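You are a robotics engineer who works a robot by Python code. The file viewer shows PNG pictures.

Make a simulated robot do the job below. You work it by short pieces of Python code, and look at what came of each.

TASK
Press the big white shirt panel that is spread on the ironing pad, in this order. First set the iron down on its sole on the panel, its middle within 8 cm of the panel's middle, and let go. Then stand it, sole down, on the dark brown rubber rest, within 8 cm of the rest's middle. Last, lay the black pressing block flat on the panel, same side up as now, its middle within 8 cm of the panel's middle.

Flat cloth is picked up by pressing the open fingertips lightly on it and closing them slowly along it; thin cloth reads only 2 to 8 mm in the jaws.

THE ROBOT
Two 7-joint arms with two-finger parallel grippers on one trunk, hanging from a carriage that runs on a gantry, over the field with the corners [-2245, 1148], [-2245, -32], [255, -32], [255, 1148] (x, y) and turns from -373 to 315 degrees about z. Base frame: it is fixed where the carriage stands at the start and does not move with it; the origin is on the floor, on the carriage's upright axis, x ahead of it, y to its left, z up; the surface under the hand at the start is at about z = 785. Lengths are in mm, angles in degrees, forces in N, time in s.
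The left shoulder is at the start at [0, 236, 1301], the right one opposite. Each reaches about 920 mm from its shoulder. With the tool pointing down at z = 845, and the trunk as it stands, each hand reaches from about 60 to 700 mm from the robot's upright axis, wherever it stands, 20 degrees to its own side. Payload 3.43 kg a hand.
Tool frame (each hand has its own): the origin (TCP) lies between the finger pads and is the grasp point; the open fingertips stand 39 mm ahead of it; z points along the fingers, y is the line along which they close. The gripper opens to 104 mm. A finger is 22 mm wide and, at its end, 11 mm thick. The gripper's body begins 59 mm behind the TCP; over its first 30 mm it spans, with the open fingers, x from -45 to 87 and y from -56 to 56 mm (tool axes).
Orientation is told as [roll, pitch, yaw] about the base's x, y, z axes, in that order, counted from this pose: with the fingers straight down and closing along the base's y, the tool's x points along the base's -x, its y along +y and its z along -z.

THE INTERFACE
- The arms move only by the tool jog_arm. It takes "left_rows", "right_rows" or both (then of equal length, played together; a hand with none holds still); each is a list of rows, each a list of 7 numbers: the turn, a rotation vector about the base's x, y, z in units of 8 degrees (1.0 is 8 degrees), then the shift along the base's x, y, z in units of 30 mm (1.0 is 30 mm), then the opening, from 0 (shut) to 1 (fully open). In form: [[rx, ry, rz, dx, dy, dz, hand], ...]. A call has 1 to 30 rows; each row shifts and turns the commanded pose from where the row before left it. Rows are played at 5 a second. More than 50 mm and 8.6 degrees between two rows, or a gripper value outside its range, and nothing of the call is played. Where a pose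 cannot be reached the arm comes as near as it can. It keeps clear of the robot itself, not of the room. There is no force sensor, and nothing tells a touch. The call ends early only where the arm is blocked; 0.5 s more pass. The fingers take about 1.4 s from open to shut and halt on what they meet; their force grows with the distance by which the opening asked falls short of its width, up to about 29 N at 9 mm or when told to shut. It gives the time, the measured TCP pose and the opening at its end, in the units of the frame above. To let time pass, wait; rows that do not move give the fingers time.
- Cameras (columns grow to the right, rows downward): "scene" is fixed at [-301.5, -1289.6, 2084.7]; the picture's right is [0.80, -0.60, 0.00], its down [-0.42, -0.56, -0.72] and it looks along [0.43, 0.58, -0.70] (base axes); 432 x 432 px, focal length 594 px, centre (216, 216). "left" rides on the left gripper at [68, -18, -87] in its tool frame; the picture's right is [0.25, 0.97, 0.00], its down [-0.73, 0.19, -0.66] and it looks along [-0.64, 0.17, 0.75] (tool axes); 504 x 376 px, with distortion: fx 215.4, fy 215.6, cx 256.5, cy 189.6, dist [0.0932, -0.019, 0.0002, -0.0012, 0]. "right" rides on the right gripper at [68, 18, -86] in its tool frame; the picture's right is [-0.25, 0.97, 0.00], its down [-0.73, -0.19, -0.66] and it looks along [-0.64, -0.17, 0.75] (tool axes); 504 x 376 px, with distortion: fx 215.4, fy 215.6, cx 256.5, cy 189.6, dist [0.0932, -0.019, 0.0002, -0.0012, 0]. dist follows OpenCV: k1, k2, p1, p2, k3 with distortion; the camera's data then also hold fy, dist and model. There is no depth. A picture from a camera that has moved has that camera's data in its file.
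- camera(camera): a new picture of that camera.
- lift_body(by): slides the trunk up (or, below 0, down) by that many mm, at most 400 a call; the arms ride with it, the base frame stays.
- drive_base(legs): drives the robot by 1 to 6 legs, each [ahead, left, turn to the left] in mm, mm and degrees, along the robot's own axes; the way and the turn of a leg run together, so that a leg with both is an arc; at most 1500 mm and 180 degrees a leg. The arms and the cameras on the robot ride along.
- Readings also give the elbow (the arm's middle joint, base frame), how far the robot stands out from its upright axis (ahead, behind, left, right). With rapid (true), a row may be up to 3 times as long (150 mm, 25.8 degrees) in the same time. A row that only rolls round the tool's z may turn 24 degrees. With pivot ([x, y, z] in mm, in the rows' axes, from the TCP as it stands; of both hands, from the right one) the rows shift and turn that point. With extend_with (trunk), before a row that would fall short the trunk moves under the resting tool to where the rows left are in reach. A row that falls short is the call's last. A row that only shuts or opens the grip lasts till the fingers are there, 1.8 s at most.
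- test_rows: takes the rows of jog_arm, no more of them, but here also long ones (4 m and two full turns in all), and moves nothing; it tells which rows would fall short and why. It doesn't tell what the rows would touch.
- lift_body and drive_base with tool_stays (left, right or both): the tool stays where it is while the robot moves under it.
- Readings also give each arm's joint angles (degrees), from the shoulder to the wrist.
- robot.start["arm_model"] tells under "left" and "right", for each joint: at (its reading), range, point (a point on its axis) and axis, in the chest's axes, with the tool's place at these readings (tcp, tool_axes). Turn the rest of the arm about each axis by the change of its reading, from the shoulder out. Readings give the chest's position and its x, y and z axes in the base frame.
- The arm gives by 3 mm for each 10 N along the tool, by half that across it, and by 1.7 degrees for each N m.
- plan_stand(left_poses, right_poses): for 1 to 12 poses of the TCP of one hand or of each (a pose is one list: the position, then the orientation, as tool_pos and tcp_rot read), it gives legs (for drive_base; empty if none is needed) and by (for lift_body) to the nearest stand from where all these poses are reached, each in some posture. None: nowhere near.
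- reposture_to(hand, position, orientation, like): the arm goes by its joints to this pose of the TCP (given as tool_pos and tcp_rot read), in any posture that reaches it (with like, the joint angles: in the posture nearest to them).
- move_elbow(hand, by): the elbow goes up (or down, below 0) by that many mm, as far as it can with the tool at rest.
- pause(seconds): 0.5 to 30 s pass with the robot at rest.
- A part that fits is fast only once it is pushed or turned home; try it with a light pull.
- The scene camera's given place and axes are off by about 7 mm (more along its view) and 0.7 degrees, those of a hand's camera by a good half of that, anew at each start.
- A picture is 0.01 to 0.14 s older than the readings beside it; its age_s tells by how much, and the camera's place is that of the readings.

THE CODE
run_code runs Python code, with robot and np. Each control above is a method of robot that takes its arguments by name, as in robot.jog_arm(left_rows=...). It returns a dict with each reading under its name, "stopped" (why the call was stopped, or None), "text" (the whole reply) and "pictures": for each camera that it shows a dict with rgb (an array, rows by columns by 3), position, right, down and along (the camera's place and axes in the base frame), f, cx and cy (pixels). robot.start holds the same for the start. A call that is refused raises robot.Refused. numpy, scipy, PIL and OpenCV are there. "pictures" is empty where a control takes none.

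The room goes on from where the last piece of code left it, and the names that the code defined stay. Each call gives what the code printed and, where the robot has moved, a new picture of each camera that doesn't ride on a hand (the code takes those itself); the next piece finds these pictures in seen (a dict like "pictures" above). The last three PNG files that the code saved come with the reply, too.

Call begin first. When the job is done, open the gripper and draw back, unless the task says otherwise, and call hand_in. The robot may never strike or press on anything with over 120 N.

Request:
begin()

```text
The code runs in /workdir/runs/start0.
t: 0.0
left_tool_pos: [476.5, 0.1, 1081.6]
left_tcp_rot: [0.0, 0.1, 0.0]
left_finger_gap: 104.1
left_joint angles: [-26.4, 5.7, 75.2, 37.1, 105.8, 163.9, 132.2]
left_elbow: [162.5, 156.1, 1152.3]
right_tool_pos: [322.4, -351.0, 1036.8]
right_tcp_rot: [0.0, 0.0, 0.0]
right_finger_gap: 104.2
right_joint angles: [19.5, -56.8, 94.1, 80.8, 105.8, 163.9, 86.3]
right_elbow: [-7.3, -234.1, 1109.5]
trunk travel left (down, up): [-315.0, 325.0]
robot x, y, heading: [-3.2, -0.2, 0.0]
stands out: [540.0, 214.0, 331.0, 416.0]
chest position: [1.4, -0.6, 1301.7]
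chest axes: [[1.0, 0.0, 0.0], [0.0, 1.0, 0.0], [0.0, 0.0, 1.0]]
at 0 s; pictures: scene
```

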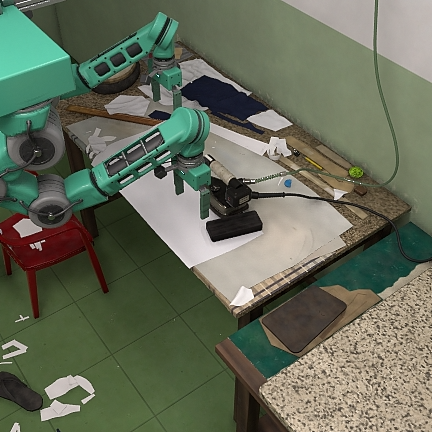

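```python
from PIL import Image
import cv2, json
print(robot.start.keys())
print(robot.start['arm_model'])
def save(p,name,s=2):
    im=Image.fromarray(p['rgb']); im=im.resize((int(im.width*s),int(im.height*s)),Image.LANCZOS); im.save(name)
P={}
for c in ['scene','left','right']:
    r=robot.camera(camera=c); p=r['pictures'][c]; P[c]=p
    print({k:v for k,v in p.items() if k!='rgb'})
    save(p,c+'.png',3 if c=='scene' else 2)
print(r['text'])
```

```text
dict_keys(['stopped', 'text', 't', 'left_tool_pos', 'left_tcp_rot', 'left_finger_gap', 'left_joint angles', 'left_elbow', 'right_tool_pos', 'right_tcp_rot', 'right_finger_gap', 'right_joint angles', 'right_elbow', 'trunk travel left (down, up)', 'robot x, y, heading', 'stands out', 'chest position', 'chest axes', 'pictures', 'arm_model'])
{'left': {'at': [-26.4, 5.72, 75.18, 37.14, 105.82, 163.86, 132.22], 'range': [[-107.0, 107.0], [-66.0, 124.0], [-26.0, 95.0], [2.0, 147.0], [-164.0, 164.0], [-164.0, 164.0], [-172.0, 172.0]], 'point': [[0.0, 235.9, 102.8], [0.0, 235.9, 0.0], [14.4, 228.7, -160.9], [162.8, 155.1, -149.4], [273.8, 100.0, -125.8], [476.3, -0.5, -5.4], [476.3, -0.5, -75.4]], 'axis': [[0.0, 0.0, 1.0], [-0.4446, -0.8957, 0.0], [-0.4446, -0.8957, 0.0], [-0.4446, -0.8957, 0.0], [-0.7905, 0.3924, -0.4702], [-0.6413, 0.5819, 0.5001], [-0.0001, 0.0, 1.0]], 'slides': [False, False, False, False, False, False, False], 'tcp': [476.3, -0.5, -219.9], 'tool_axes': [[-1.0, 0.0, -0.0001], [0.0, 1.0, 0.0], [0.0001, 0.0, -1.0]]}, 'right': {'at': [19.52, -56.84, 94.1, 80.78, 105.82, 163.86, 86.3], 'range': [[-107.0, 107.0], [-66.0, 124.0], [-26.0, 95.0], [2.0, 147.0], [-164.0, 164.0], [-164.0, 164.0], [-172.0, 172.0]], 'point': [[0.0, -235.9, 102.8], [0.0, -235.9, 0.0], [-127.6, -190.7, -88.4], [-7.2, -233.4, -194.4], [109.7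, -274.8, -170.9], [322.7, -350.3, -50.5], [322.7, -350.3, -120.5]], 'axis': [[0.0, 0.0, -1.0], [-0.3341, -0.9425, 0.0], [-0.3341, -0.9425, 0.0], [-0.3341, -0.9425, 0.0], [0.8319, -0.2949, 0.4701], [0.8641, -0.0558, -0.5002], [0.0, 0.0, -1.0]], 'slides': [False, False, False, False, False, False, False], 'tcp': [322.7, -350.3, -265.0], 'tool_axes': [[-1.0, 0.0, 0.0001], [0.0, 1.0, 0.0], [0.0, 0.0, -1.0]]}}
{'position': array([ -301.5, -1289.6,  2084.7]), 'right': array([ 0.8034, -0.5954,  0.    ]), 'down': array([-0.4151, -0.5602, -0.7168]), 'along': array([ 0.4268,  0.5759, -0.6973]), 'f': 593.5, 'cx': 216.0, 'cy': 216.0, 'age_s': 0.079}
{'position': array([ 407.8,  -17.1, 1167.5]), 'right': array([-2.520e-01,  9.677e-01, -1.000e-04]), 'down': array([0.7306, 0.1903, 0.6558]), 'along': array([ 0.6347,  0.1651, -0.755 ]), 'f': 215.4, 'cx': 256.5, 'cy': 189.6, 'fy': 215.6, 'dist': array([ 0.0932, -0.019 ,  0.0002, -0.0012,  0.    ]), 'model': 'radial', 'age_s': 0.084}
{'position': array([ 254.2, -332.1, 1123. ]), 'right': array([2.523e-01, 9.676e-01, 5.000e-04]), 'down': array([ 0.7307, -0.1909,  0.6555]), 'along': array([ 0.6344, -0.165 , -0.7552]), 'f': 215.4, 'cx': 256.5, 'cy': 189.6, 'fy': 215.6, 'dist': array([ 0.0932, -0.019 ,  0.0002, -0.0012,  0.    ]), 'model': 'radial', 'age_s': 0.098}
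taken
at 0 s; pictures: scene.png, left.png, right.png
```

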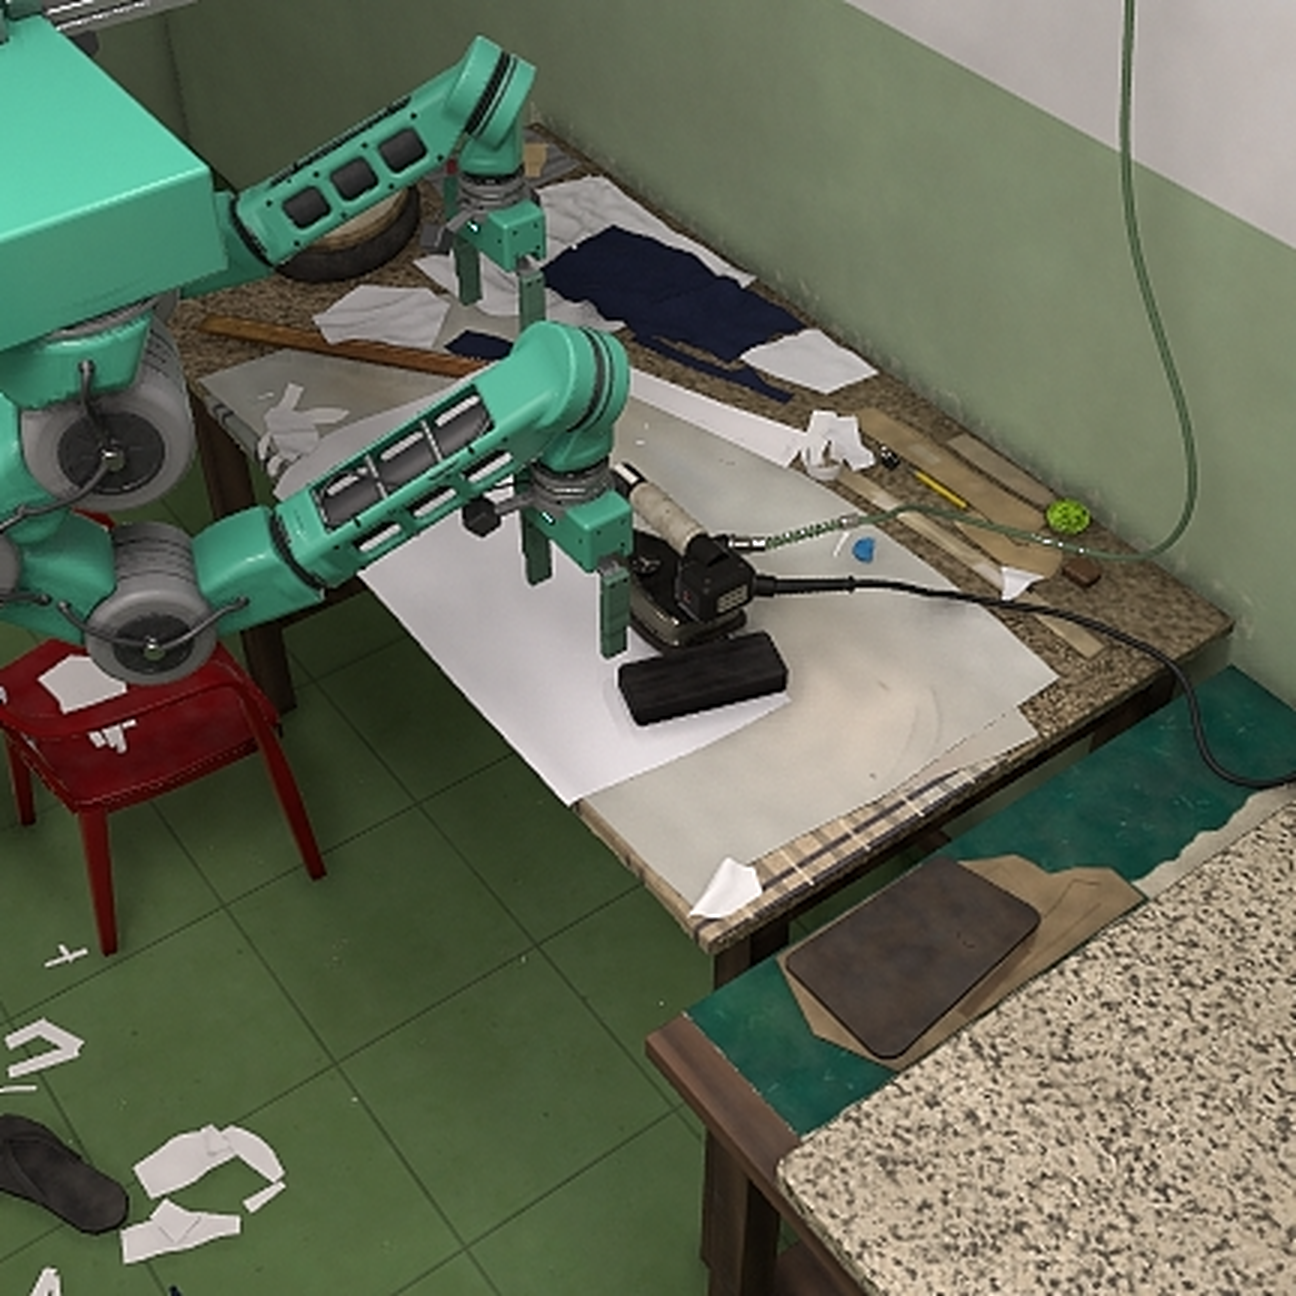

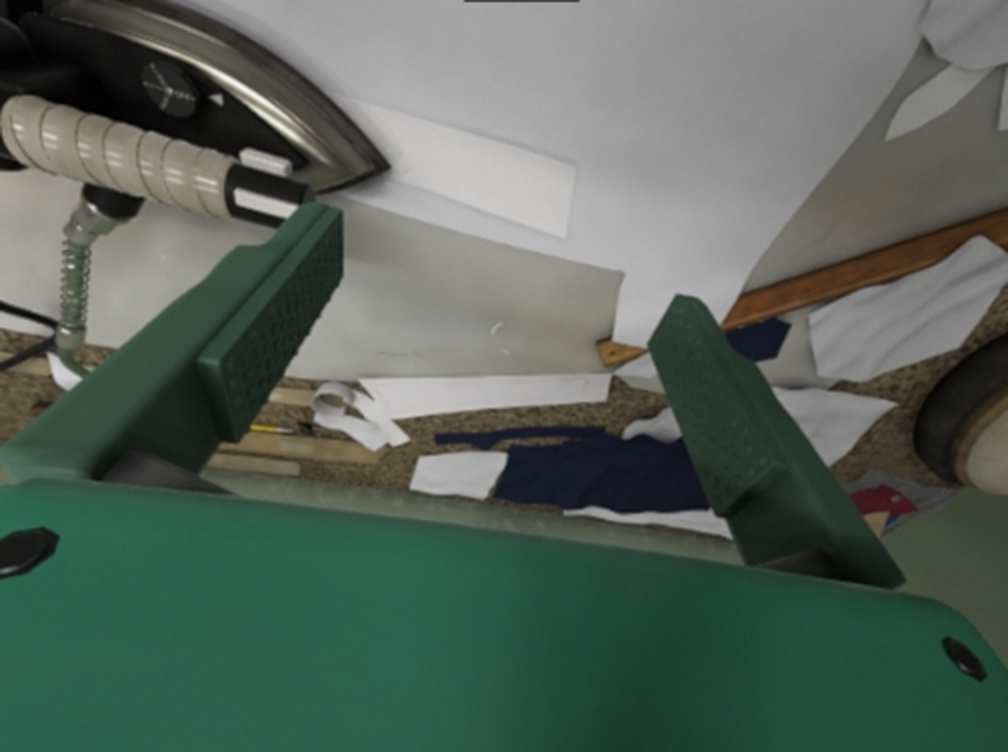

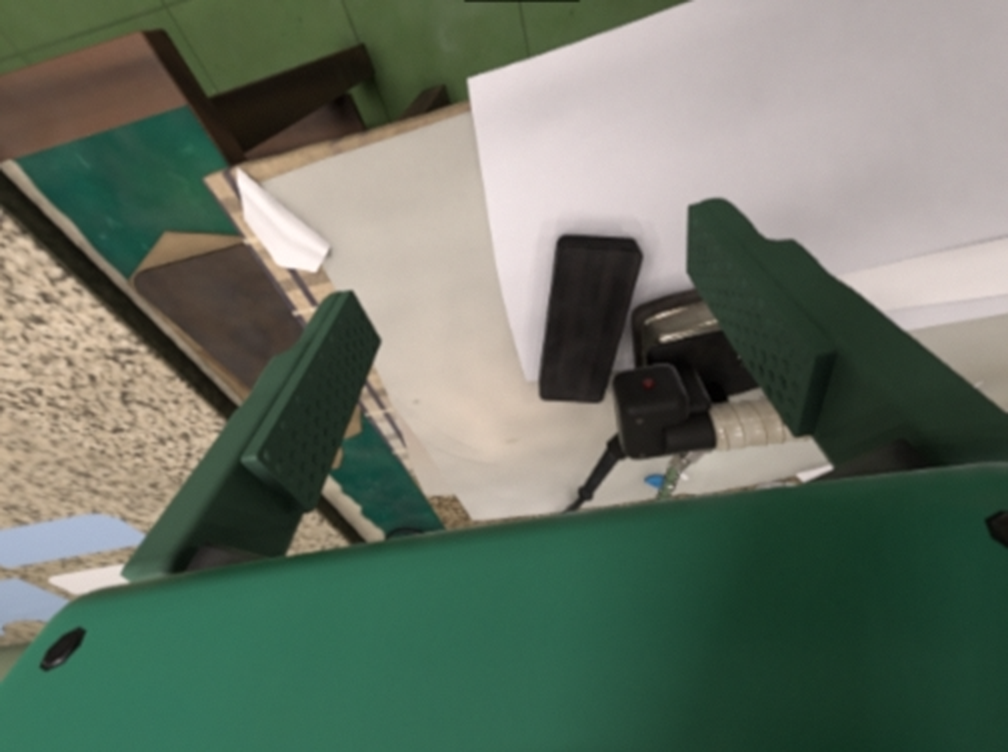

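```python
from scipy.spatial.transform import Rotation as Rot
def Kof(p):
    return np.array([[p['f'],0,p['cx']],[0,p.get('fy',p['f']),p['cy']],[0,0,1.]]), np.array(p.get('dist',np.zeros(5)),float)
def Rof(p): return np.array([p['right'],p['down'],p['along']])
def ray(p,u,v):
    K,d=Kof(p)
    n=cv2.undistortPointsIter(np.array([[[u,v]]],float),K,d,None,None,(3,100,1e-9))[0,0]
    w=Rof(p).T@np.array([n[0],n[1],1]); return w/np.linalg.norm(w)
def bp(p,u,v,z):
    w=ray(p,u,v); o=p['position']; return o+w*(z-o[2])/w[2]
def proj(p,X):
    X=np.atleast_2d(np.array(X,float)); K,d=Kof(p)
    c=(X-p['position'])@Rof(p).T
    zz=np.maximum(c[:,2],1e-3)
    x=c[:,0]/zz; y=c[:,1]/zz; r2=x*x+y*y
    k=1+d[0]*r2+d[1]*r2**2+d[4]*r2**3
    xd=x*k+2*d[2]*x*y+d[3]*(r2+2*x*x); yd=y*k+d[2]*(r2+2*y*y)+2*d[3]*x*y
    uv=np.c_[K[0,0]*xd+K[0,2],K[1,1]*yd+K[1,2]]
    uv[(c[:,2]<1)|(r2>3.2)]=-1000
    return uv
def tri(obs):
    A=np.zeros((3,3));b=np.zeros(3)
    for p,u,v in obs:
        w=ray(p,u,v);M=np.eye(3)-np.outer(w,w);A+=M;b+=M@p['position']
    X=np.linalg.solve(A,b)
    return X,[np.round(proj(p,X)[0]-[u,v],1) for p,u,v in obs]
def ortho(p,z,xr,yr,res=1.0,name=None,grid=100):
    # up = +x, left = +y
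    xs=np.arange(xr[1],xr[0],-res); ys=np.arange(yr[1],yr[0],-res)
    X,Y=np.meshgrid(xs,ys,indexing='ij')
    uv=proj(p,np.c_[X.ravel(),Y.ravel(),np.full(X.size,z)]).reshape(X.shape+(2,)).astype(np.float32)
    im=cv2.remap(p['rgb'],uv[...,0],uv[...,1],cv2.INTER_CUBIC)
    im=np.ascontiguousarray(im)
    if grid:
        ov=im.copy()
        for x in range(int(np.ceil(xr[0]/grid))*grid,int(xr[1])+1,grid):
            r=int(round((xr[1]-x)/res)); cv2.line(ov,(0,r),(im.shape[1],r),(255,255,0),1); cv2.putText(im,str(x),(2,r-2),0,0.4,(255,0,0),1);cv2.putText(ov,str(x),(2,r-2),0,0.4,(255,0,0),1)
        for y in range(int(np.ceil(yr[0]/grid))*grid,int(yr[1])+1,grid):
            c=int(round((yr[1]-y)/res)); cv2.line(ov,(c,0),(c,im.shape[0]),(255,255,0),1); cv2.putText(im,str(y),(c+2,12),0,0.4,(255,0,0),1);cv2.putText(ov,str(y),(c+2,12),0,0.4,(255,0,0),1)
        im=cv2.addWeighted(im,0.65,ov,0.35,0)
    if name: Image.fromarray(im).save(name)
    return im
for c in P: ortho(P[c],785,(100,1100),(-1100,600),1.3,c+'_o.png')
```

```text
at 0 s; pictures: scene_o.png, left_o.png, right_o.png
```

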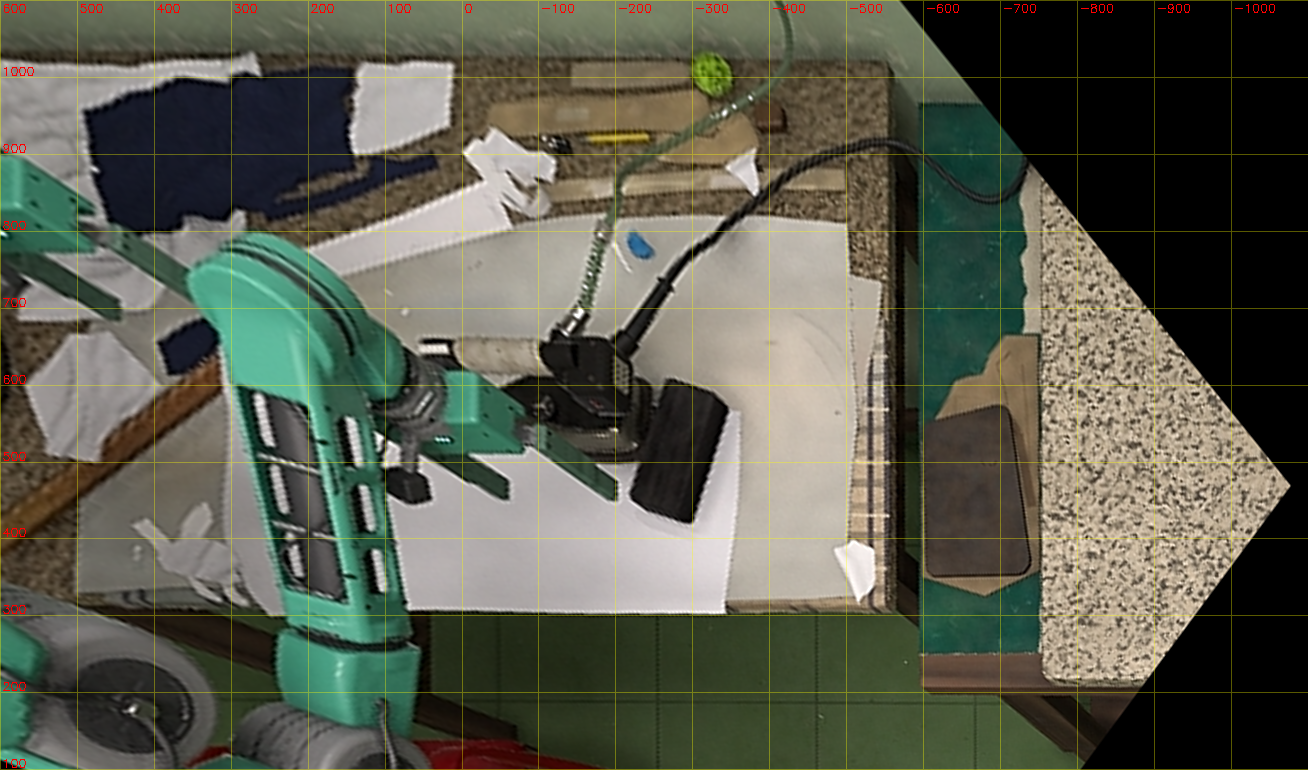

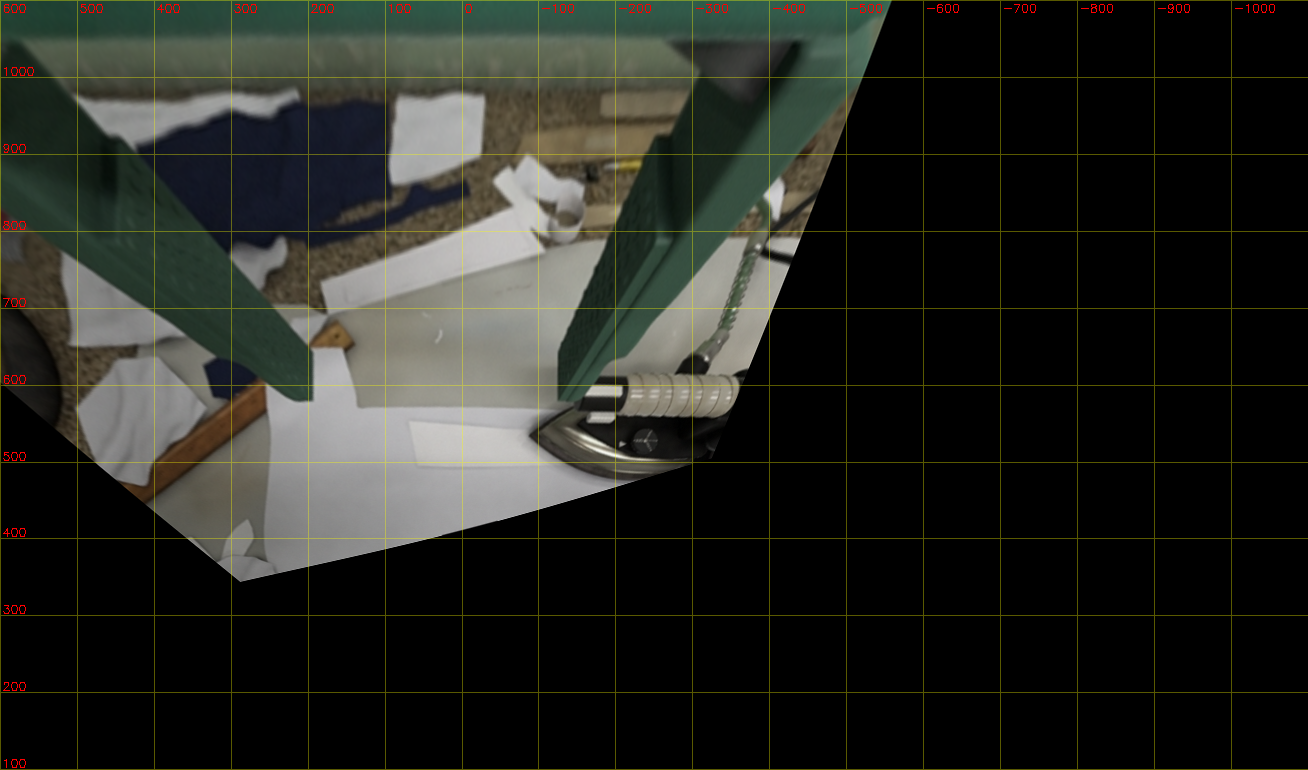

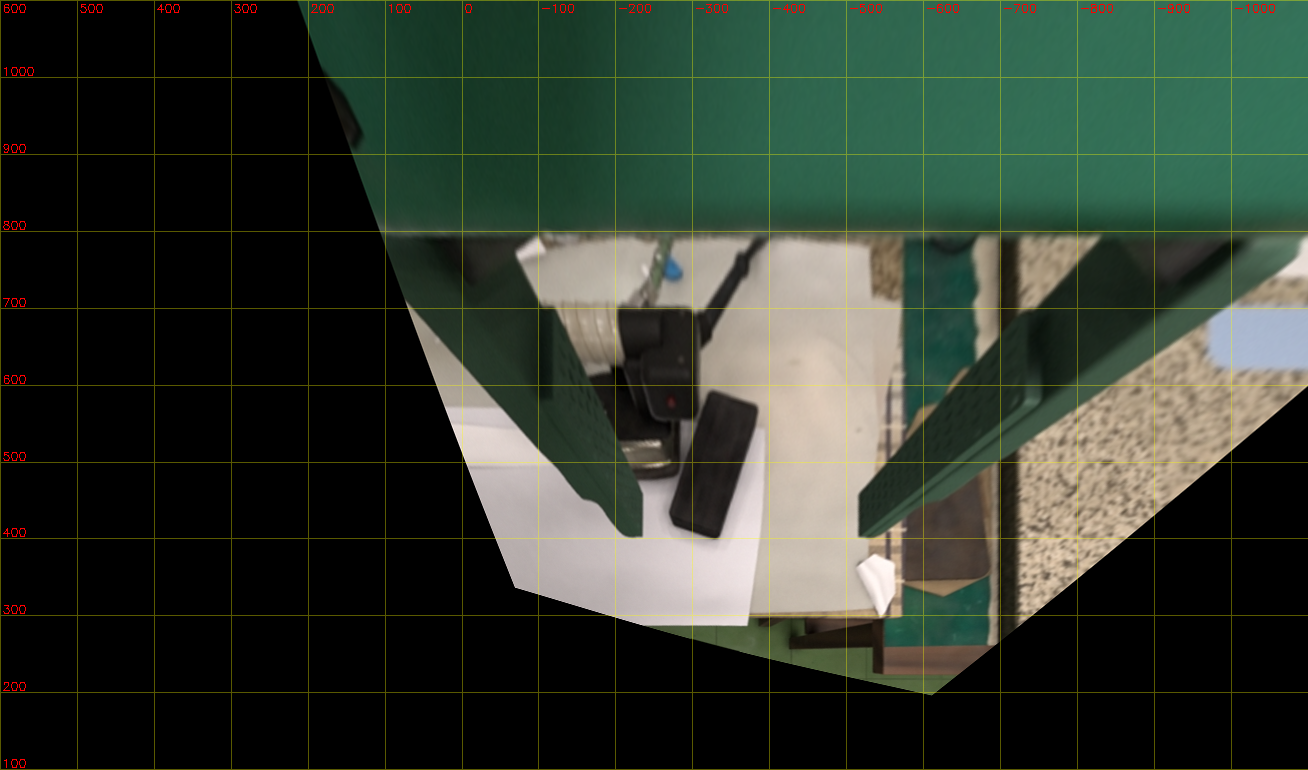

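```python
R0=np.diag([-1.,1,-1])
def Rtool(rpy): return Rot.from_euler('xyz',rpy,degrees=True).as_matrix()@R0
S={'r':robot.start}
G={'left':1.0,'right':1.0}
def upd(r):
    S['r']=r; return r
def pos(h): return np.array(S['r'][h+'_tool_pos'],float)
def rpy(h): return np.array(S['r'][h+'_tcp_rot'],float)
def show(h=None):
    r=S['r']
    for k in ([h] if h else ['left','right']):
        print(k,r[k+'_tool_pos'],r[k+'_tcp_rot'],'gap',r[k+'_finger_gap'],'q',r[k+'_joint angles'],'el',r[k+'_elbow'])
    print('t',r['t'],'stopped',r['stopped'],'chest',r['chest position'],'base',r['robot x, y, heading'])
def mkrows(h,p=None,o=None,g=None,step=25,astep=5,n=None,p0=None,o0=None,ease=False):
    p0=pos(h) if p0 is None else np.array(p0,float); o0=rpy(h) if o0 is None else o0
    d=np.zeros(3) if p is None else np.array(p,float)-p0
    rv=np.zeros(3) if o is None else Rot.from_matrix(Rtool(o)@Rtool(o0).T).as_rotvec(degrees=True)
    if n is None: n=max(1,int(np.ceil(max(np.linalg.norm(d)/step,np.linalg.norm(rv)/astep))))
    g=G[h] if g is None else g
    if ease:
        n=int(np.ceil(n*1.5))+1
        s=np.linspace(0,1,n+1); w=np.diff(3*s**2-2*s**3)
    else: w=np.full(n,1/n)
    return [[*(rv/8*k),*(d/30*k),g] for k in w]
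def play(h,rows,**kw):
    for i in range(0,len(rows),30):
        r=upd(robot.jog_arm(**{h+'_rows':[[float(x) for x in q] for q in rows[i:i+30]]},**kw))
        G[h]=rows[min(len(rows),i+30)-1][6]
        if r['stopped']: print('STOPPED',r['stopped']); print(r['text']); break
    return r
def move(h,p=None,o=None,g=None,step=25,astep=5,ease=False,**kw):
    return play(h,mkrows(h,p,o,g,step,astep,ease=ease),**kw)
def test(h,p=None,o=None):
    rows=mkrows(h,p,o,step=40,astep=8)
    r=robot.test_rows(**{h+'_rows':[[float(x) for x in q] for q in rows]}); print(r['text'])
V={}
def snap(c,key,s=2):
    p=robot.camera(camera=c)['pictures'][c]; V[key]=p; save(p,key+'.png',s); return p
V['s0']=P['scene'];V['l0']=P['left'];V['r0']=P['right']
test('right',[300,-640,1080],[0,0,0])
test('left',[280,60,1150],[0,0,0])
move('right',[300,-640,1080],[0,0,0]); show()
snap('right','r1')
move('left',[290,60,1130],[0,0,0]); show()
snap('left','l1')
```

```text
right hand would fall short: row 2, 4 (row 2: joint 3, 6 at its end (1 is at the shoulder); short by 25.0 mm and 1.0 degrees; another posture of the arm reaches the last pose; with extend_with the robot looks for a place from which the rows are in reach)
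left hand would fall short: row 2, 3, 4, 5, 6 (row 2: joint 3, 6 at its end (1 is at the shoulder); short by 25.0 mm and 0.0 degrees; the last pose is in reach with the trunk moved by 150.0 mm; with extend_with the robot looks for a place from which the rows are in reach)
left [476.4, 0.1, 1081.6] [0.0, 0.1, 0.0] gap 104.1 q [-26.4, 5.7, 75.2, 37.2, 105.8, 163.8, 132.2] el [162.5, 156.1, 1152.3]
right [318.0, -397.3, 1041.1] [-0.1, -0.4, 0.1] gap 104.2 q [27.0, -53.8, 96.2, 75.8, 107.1, 162.7, 80.0] el [7.0, -238.2, 1113.0]
t 0.9 stopped None chest [1.4, -0.6, 1301.7] base [-3.2, -0.2, 0.0]
left [431.2, 14.4, 1093.1] [0.0, 0.0, 0.0] gap 104.1 q [-27.3, -11.0, 94.5, 34.8, 104.8, 165.0, 132.1] el [119.0, 174.7, 1163.3]
right [318.3, -397.0, 1041.1] [-0.2, -0.4, 0.1] gap 104.2 q [26.9, -53.8, 96.1, 75.9, 107.0, 162.6, 80.1] el [6.2, -238.9, 1113.3]
t 2.0 stopped None chest [1.6, -0.7, 1301.7] base [-3.2, -0.2, 0.0]
at 2 s; pictures: scene, r1.png, l1.png
```

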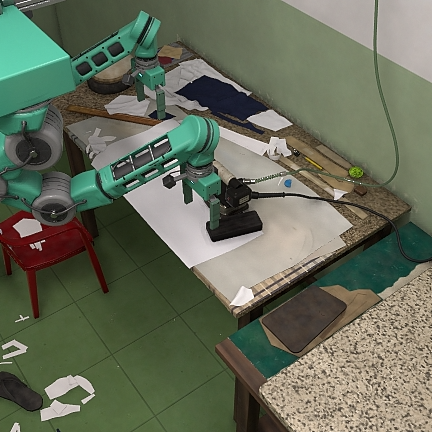

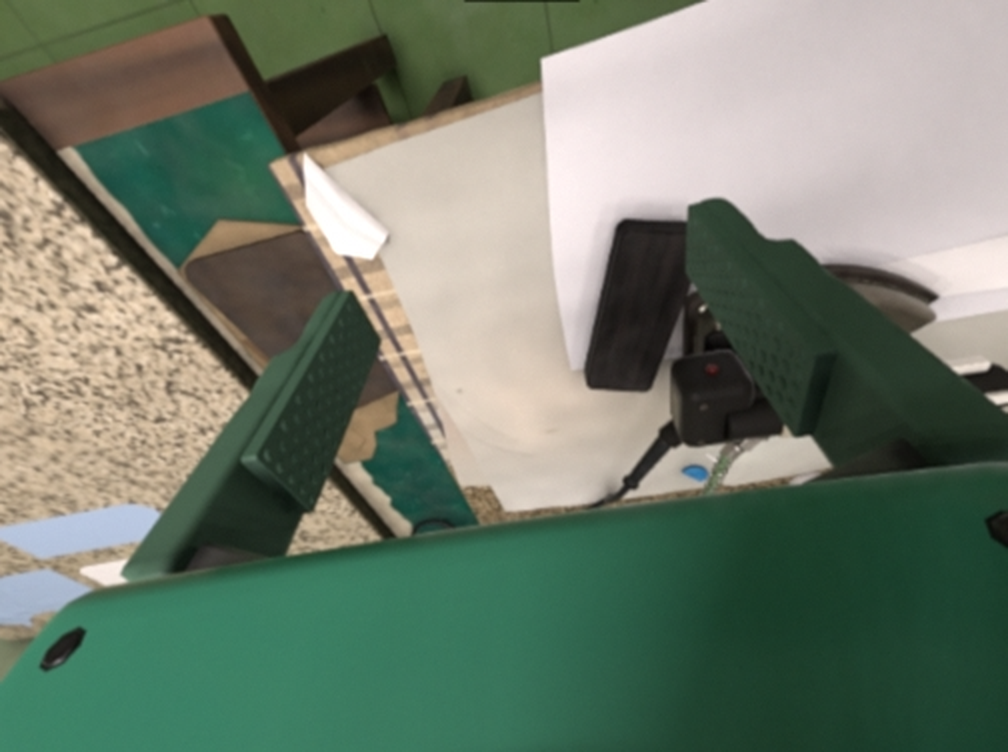

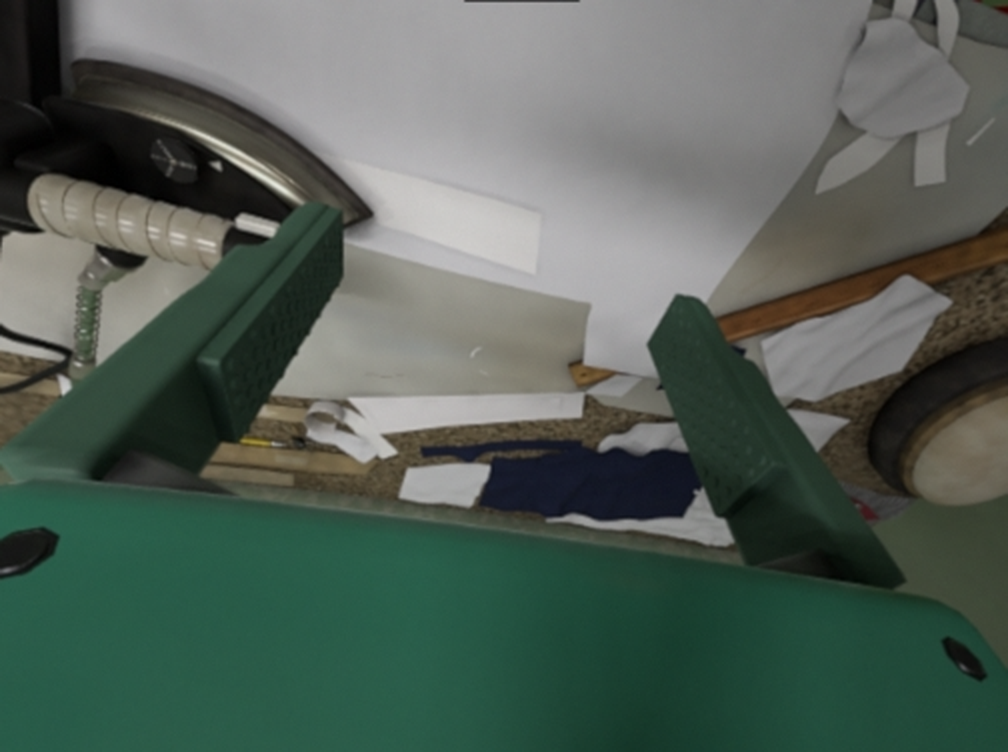

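```python
AM=robot.start['arm_model']
def fk(h,q,full=False):
    m=AM[h]; Rr=np.eye(3); t=np.zeros(3); pts=[]
    for i in range(7):
        a=np.array(m['axis'][i]); a/=np.linalg.norm(a); p=np.array(m['point'][i])
        pts.append(Rr@p+t)
        Ri=Rot.from_rotvec(a*np.radians(q[i]-m['at'][i])).as_matrix()
        t=Rr@(p-Ri@p)+t; Rr=Rr@Ri
    tcp=Rr@np.array(m['tcp'])+t; A=Rr@np.array(m['tool_axes']).T
    return (tcp,A,pts) if full else (tcp,A)
for h in ['left','right']:
    t,A=fk(h,S['r'][h+'_joint angles']); print(t+S['r']['chest position'],pos(h))
r=upd(robot.lift_body(by=130)); show(); print(r['text'])
test('right',[300,-640,1080],[0,0,0])
test('left',[300,0,1150],[0,0,0])
test('left',[330,0,1100],[0,0,0])
test('left',[330,0,1100],[0,10,0])
test('left',[400,0,1150],[0,20,0])
```

```text
[ 431.09782401   13.33293652 1093.06031389] [ 431.2   14.4 1093.1]
[ 320.3448464  -398.32300424 1042.26206011] [ 318.3 -397.  1041.1]
left [430.3, 14.0, 1222.0] [0.0, 0.1, 0.0] gap 104.1 q [-27.3, -10.8, 95.7, 33.2, 105.4, 164.3, 132.7] el [118.1, 174.8, 1292.7]
right [319.9, -397.8, 1172.6] [-0.2, -0.4, 0.1] gap 104.2 q [26.9, -53.5, 96.2, 76.0, 105.2, 164.5, 78.3] el [7.4, -235.8, 1239.9]
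t 4.1 stopped None chest [0.7, 0.5, 1429.3] base [-3.2, -0.2, 0.0]
t: 4.1
left_tool_pos: [430.3, 14.0, 1222.0]
left_tcp_rot: [0.0, 0.1, 0.0]
left_finger_gap: 104.1
left_joint angles: [-27.3, -10.8, 95.7, 33.2, 105.4, 164.3, 132.7]
left_elbow: [118.1, 174.8, 1292.7]
right_tool_pos: [319.9, -397.8, 1172.6]
right_tcp_rot: [-0.2, -0.4, 0.1]
right_finger_gap: 104.2
right_joint angles: [26.9, -53.5, 96.2, 76.0, 105.2, 164.5, 78.3]
right_elbow: [7.4, -235.8, 1239.9]
trunk travel left (down, up): [-445.0, 195.0]
robot x, y, heading: [-3.2, -0.2, 0.0]
stands out: [494.0, 205.0, 331.0, 464.0]
chest position: [0.7, 0.5, 1429.3]
chest axes: [[1.0, 0.0, 0.0], [0.0, 1.0, 0.0], [0.0, 0.0, 1.0]]
every row is in reach
every row is in reach
every row is in reach
every row is in reach
left hand would fall short: row 1, 2 (row 1: joint 3, 6 at its end (1 is at the shoulder); short by 17.0 mm and 5.0 degrees; the last pose is in reach with the trunk moved by 50.0 mm; with extend_with the robot looks for a place from which the rows are in reach)
at 4 s; pictures: scene
```

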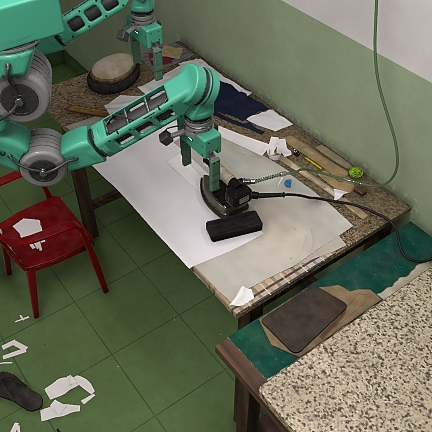

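```python
snap('right','r2');snap('left','l2')
move('right',[300,-640,1080],[0,0,0]); show('right')
snap('right','r3')
move('left',[300,0,1150],[0,0,0]); show('left')
snap('left','l3')
snap('scene','s3',3)
```

```text
right [299.1, -640.8, 1079.2] [0.1, -0.2, 0.1] gap 104.2 q [53.7, -7.8, 64.2, 51.8, 127.3, 138.6, 73.4] el [78.5, -343.6, 1210.9]
t 6.7 stopped None chest [-0.8, -0.2, 1430.2] base [-3.2, -0.2, 0.0]
left [297.7, 0.4, 1151.4] [-0.2, -0.5, 0.1] gap 104.1 q [-38.5, -42.7, 86.1, 74.8, 106.8, 162.6, 145.4] el [22.5, 218.3, 1220.4]
t 8.5 stopped None chest [-0.7, -0.3, 1430.2] base [-3.2, -0.2, 0.0]
at 8 s; pictures: scene, r3.png, l3.png, s3.png
```

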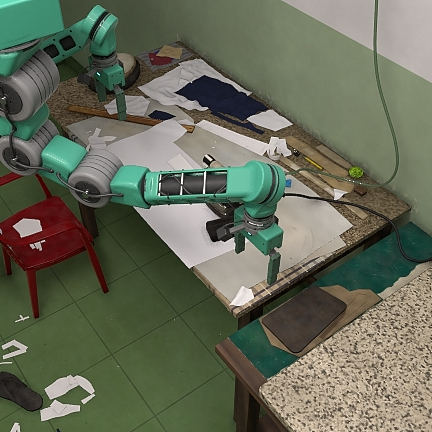

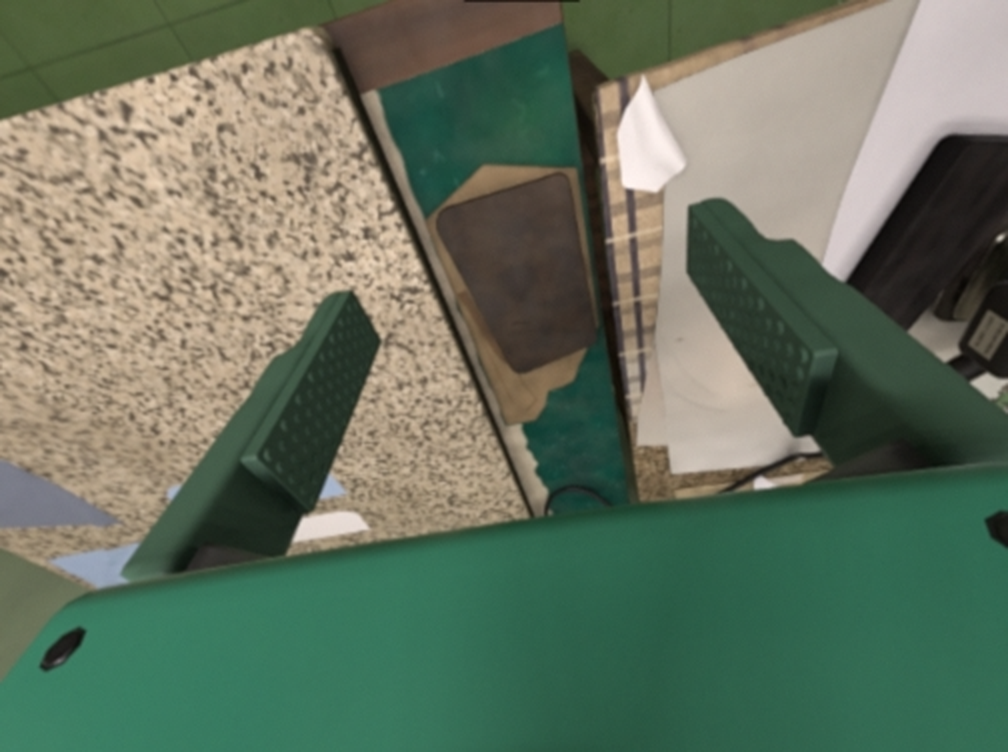

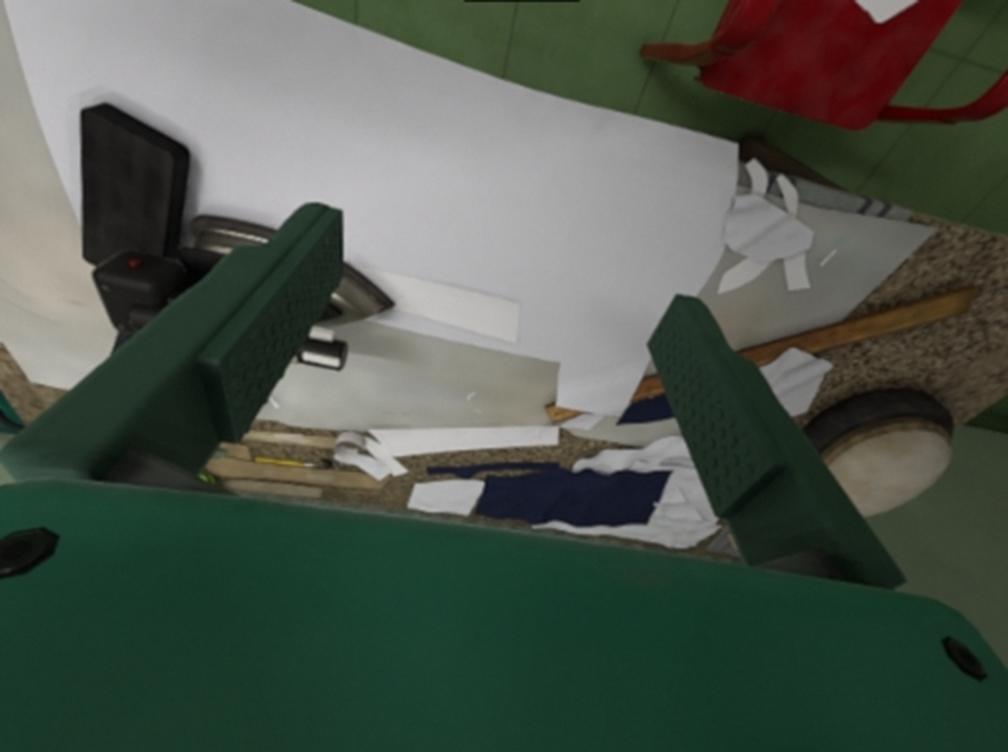

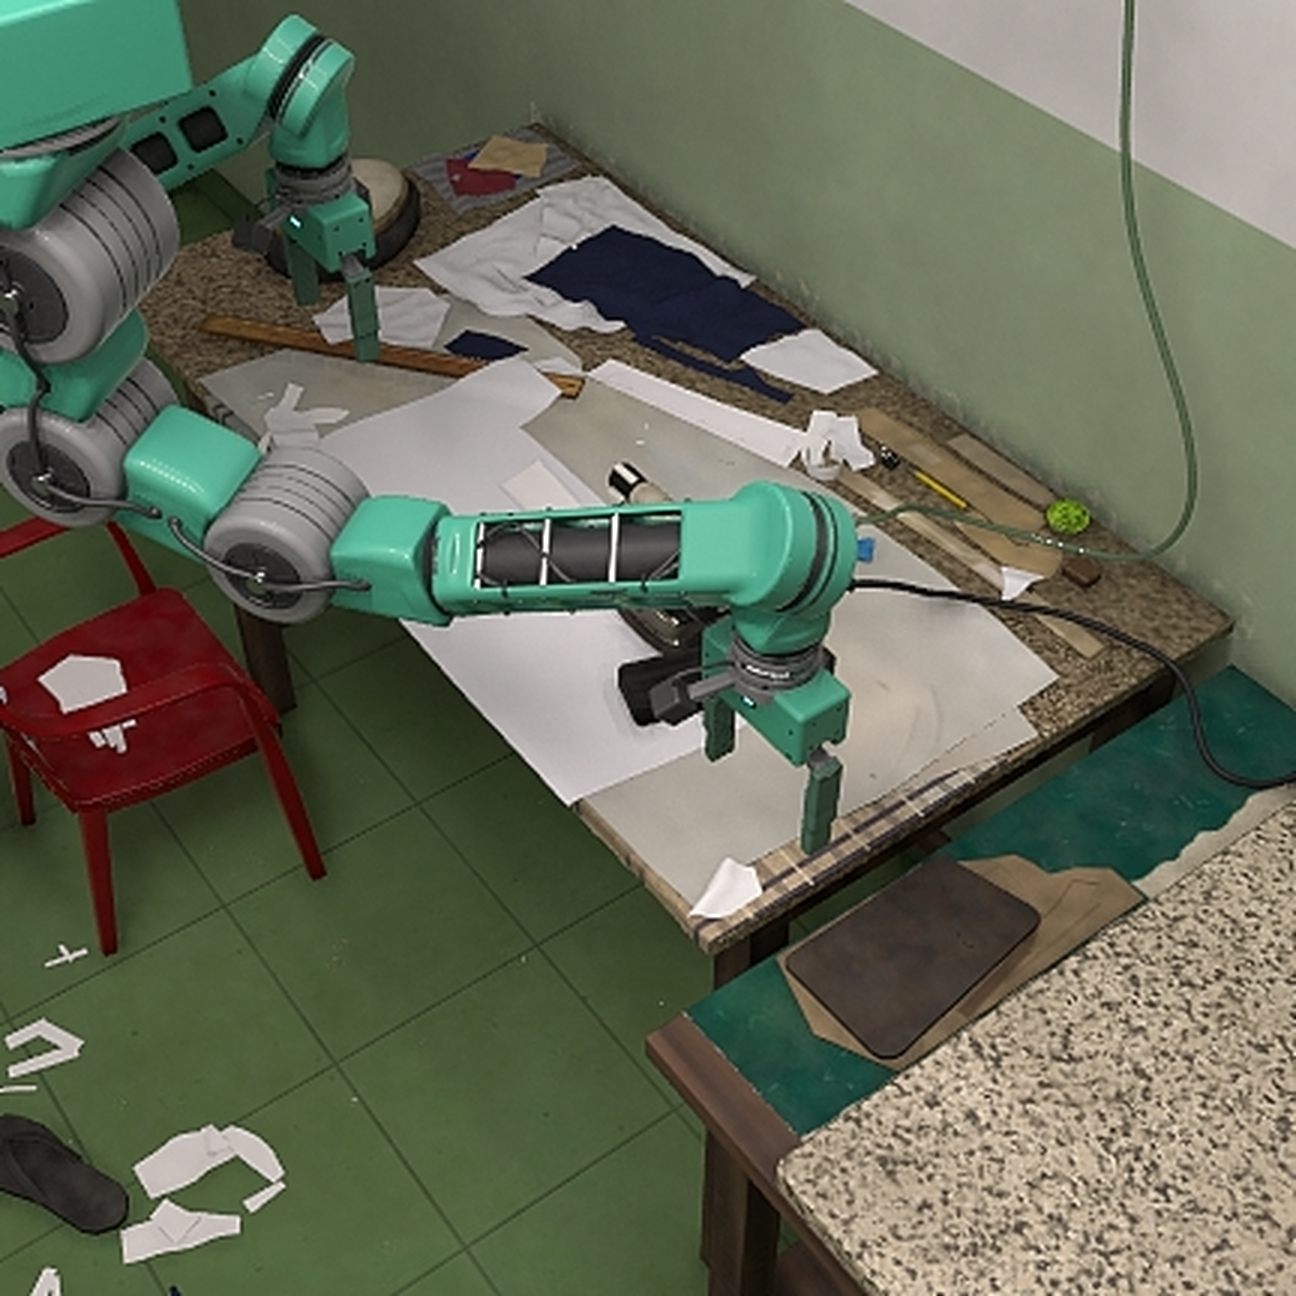

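```python
move('right',[300,-740,1050],[0,0,0]); show('right'); snap('right','r4')
move('right',[400,-620,1000],[0,0,0]); show('right'); snap('right','r5')
move('right',[330,-560,1000],[0,0,0]); show('right'); snap('right','r6')
```

```text
right [298.5, -737.3, 1047.7] [0.2, 0.4, 0.0] gap 104.2 q [59.2, 16.9, 45.4, 37.7, 136.1, 124.8, 77.0] el [105.3, -414.5, 1232.3]
t 9.9 stopped None chest [-0.8, -0.2, 1430.2] base [-3.2, -0.2, 0.0]
right [401.2, -622.2, 1000.3] [-0.3, -0.3, 0.0] gap 104.2 q [43.9, 9.0, 43.4, 44.9, 139.3, 119.7, 95.5] el [126.3, -359.3, 1205.9]
t 11.8 stopped None chest [0.3, 0.2, 1433.4] base [-3.2, -0.2, 0.0]
right [330.6, -558.2, 1001.7] [-0.1, -0.1, -0.1] gap 104.2 q [44.3, -15.9, 54.4, 63.3, 134.7, 127.3, 90.5] el [60.3, -297.4, 1175.6]
t 13.3 stopped None chest [0.3, 0.3, 1433.4] base [-3.2, -0.2, 0.0]
at 13 s; pictures: scene, r4.png, r5.png, r6.png
```

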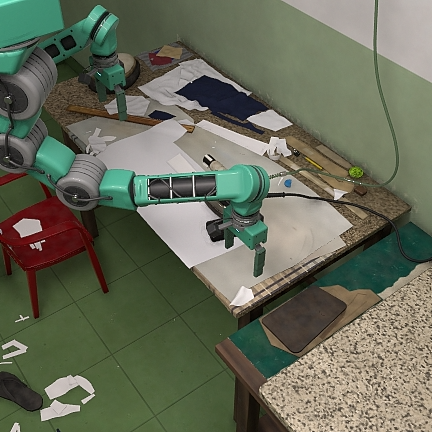

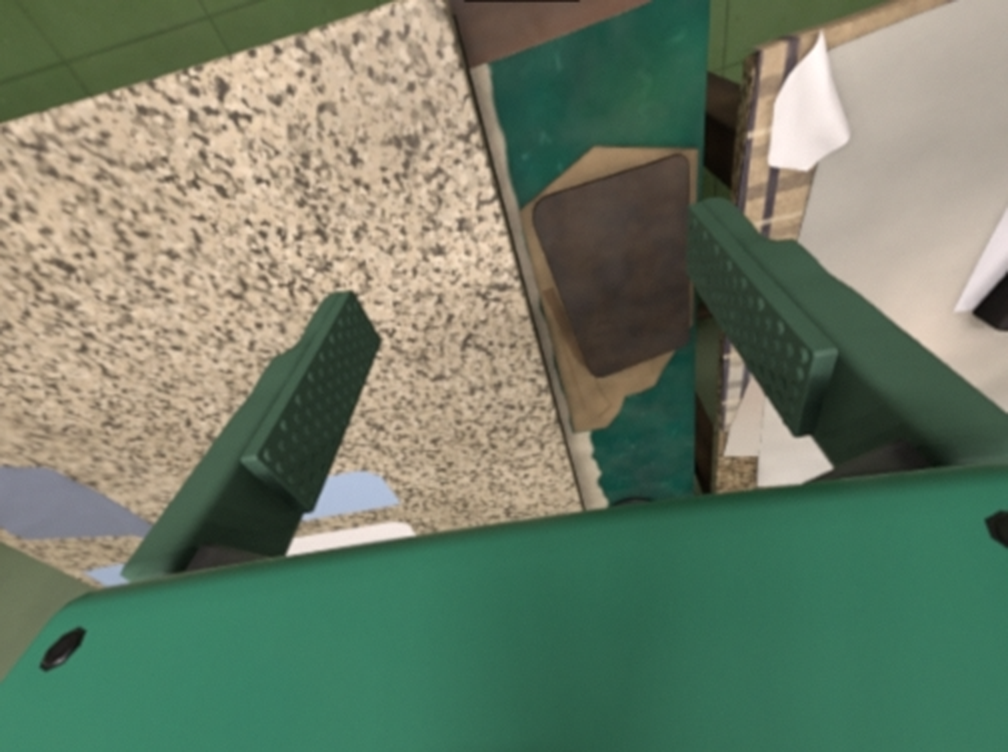

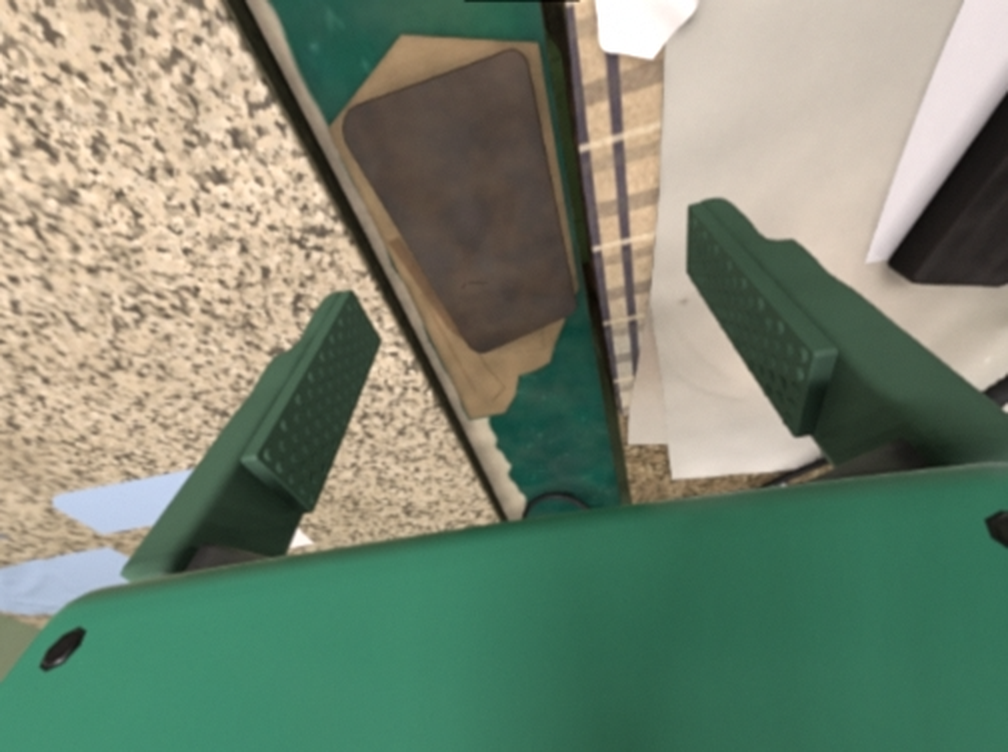

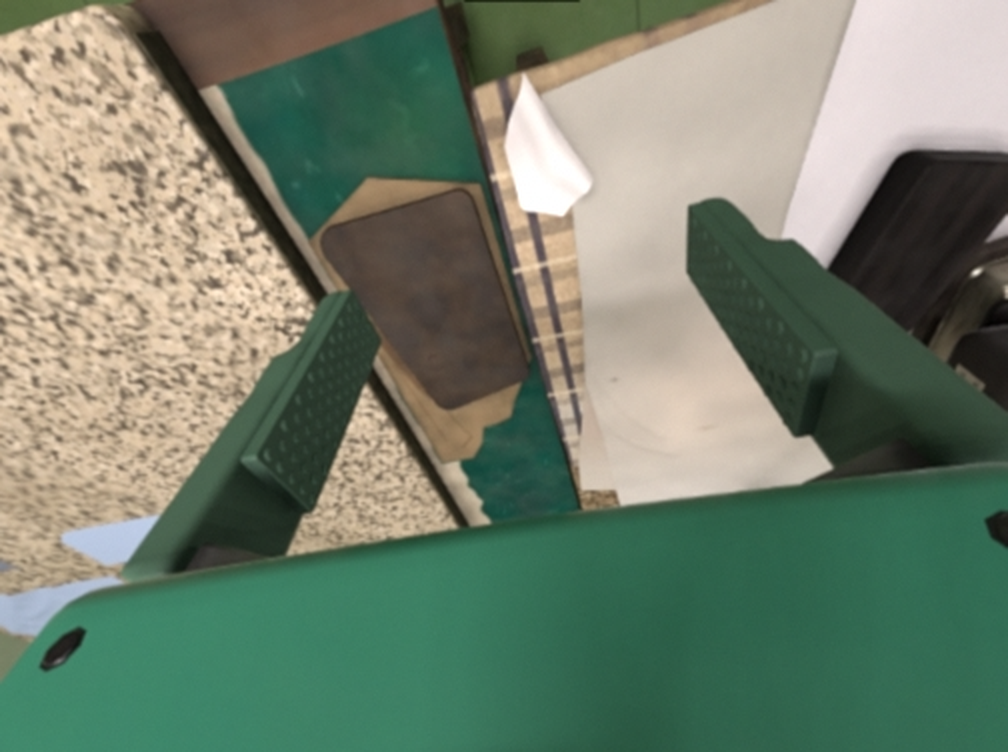

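```python
def T(**kw):
    obs=[(V[k],(v[0]+.5)/(3 if k[0]=='s' else 2)-.5,(v[1]+.5)/(3 if k[0]=='s' else 2)-.5) for k,v in kw.items()]
    X,e=tri(obs); print(np.round(X,1),[tuple(x) for x in e]); return X
np.set_printoptions(suppress=True,precision=2,linewidth=150,legacy='1.25')
T(r3=(483,165),r4=(595,146),r5=(402,35),r6=(367,177),r1=(218,220),r0=(167,232))
T(r3=(643,74),r4=(822,31),r6=(524,73),r1=(305,153),r0=(237,168))
T(r1=(571,368),r5=(867,262),r4=(955,311),r0=(524,380))
T(r3=(680,340),r5=(684,301),r6=(614,380),r1=(459,391))
def sweep(keys,xr,yr,zs):
    out=[]
    for z in zs:
        ims=[cv2.cvtColor(ortho(V[k],z,xr,yr,2,grid=0),cv2.COLOR_RGB2GRAY).astype(float) for k in keys]
        ims=[i-cv2.GaussianBlur(i,(0,0),6) for i in ims]
        c=np.mean([np.corrcoef(ims[i].ravel(),ims[j].ravel())[0,1] for i in range(len(ims)) for j in range(i)])
        out.append(c)
    i=np.argmax(out); return zs[i],out[i]
print('slab',sweep(['r3','r4','r6'],(300,380),(-850,-770),np.arange(700,900,2)))
print('rest',sweep(['r3','r4','r5','r6'],(370,430),(-740,-640),np.arange(650,850,2)))
print('pad edge',sweep(['r3','r5','r6'],(380,520),(-555,-500),np.arange(650,850,2)))
```

```text
[ 338.9 -678.7  726.4] [(0.5, -0.5), (-1.1, -0.3), (0.9, -0.3), (0.1, 0.9), (0.9, -0.3), (-1.2, 0.7)]
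[ 299.3 -544.6  785.8] [(0.3, -0.1), (0.0, -1.9), (-0.0, 0.9), (0.4, -0.1), (0.0, 1.0)]
[ 543.8 -395.4  785.3] [(-0.0, 0.3), (-0.3, -0.9), (-0.2, -0.8), (0.3, 1.0)]
[ 544.8 -518.5  784.8] [(-0.2, -0.6), (0.3, 0.1), (-0.2, 0.7), (0.2, -0.0)]
slab (754, 0.7474115028848392)
rest (738, 0.5782027454945701)
pad edge (772, 0.4204545711788071)
at 13 s; pictures: none, as the robot has not moved
```

```python
test('left',[380,280,1100],[0,0,-90])
move('left',[380,280,1100],[0,0,-90]); show('left')
move('right',[330,-400,1060],[0,0,0]); 
move('right',[400,-200,1060],[0,0,0]); show('right'); snap('right','r7')
move('right',[340,-200,980],[0,0,0]); show('right'); snap('right','r8')
snap('left','l4')
```

```text
every row is in reach
left [379.1, 278.1, 1102.5] [0.1, -0.2, -89.9] gap 104.1 q [6.8, -47.2, 88.4, 69.2, 123.8, 143.2, 26.9] el [17.0, 238.8, 1220.5]
t 17.3 stopped None chest [-0.8, -0.2, 1424.8] base [-3.2, -0.2, 0.0]
right [397.3, -200.8, 1059.8] [-0.1, -0.1, -0.1] gap 104.2 q [-5.3, -29.1, 60.3, 80.9, 120.8, 146.7, 126.3] el [39.6, -231.9, 1170.7]
t 21.5 stopped None chest [0.8, -0.3, 1428.3] base [-3.2, -0.2, 0.0]
right [341.0, -199.5, 983.3] [0.3, 0.2, 0.0] gap 104.2 q [-5.9, -37.2, 47.6, 92.6, 133.6, 129.6, 139.2] el [-34.9, -239.0, 1153.0]
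t 22.8 stopped None chest [0.6, -0.5, 1431.5] base [-3.2, -0.2, 0.0]
at 23 s; pictures: scene, r7.png, r8.png, l4.png
```

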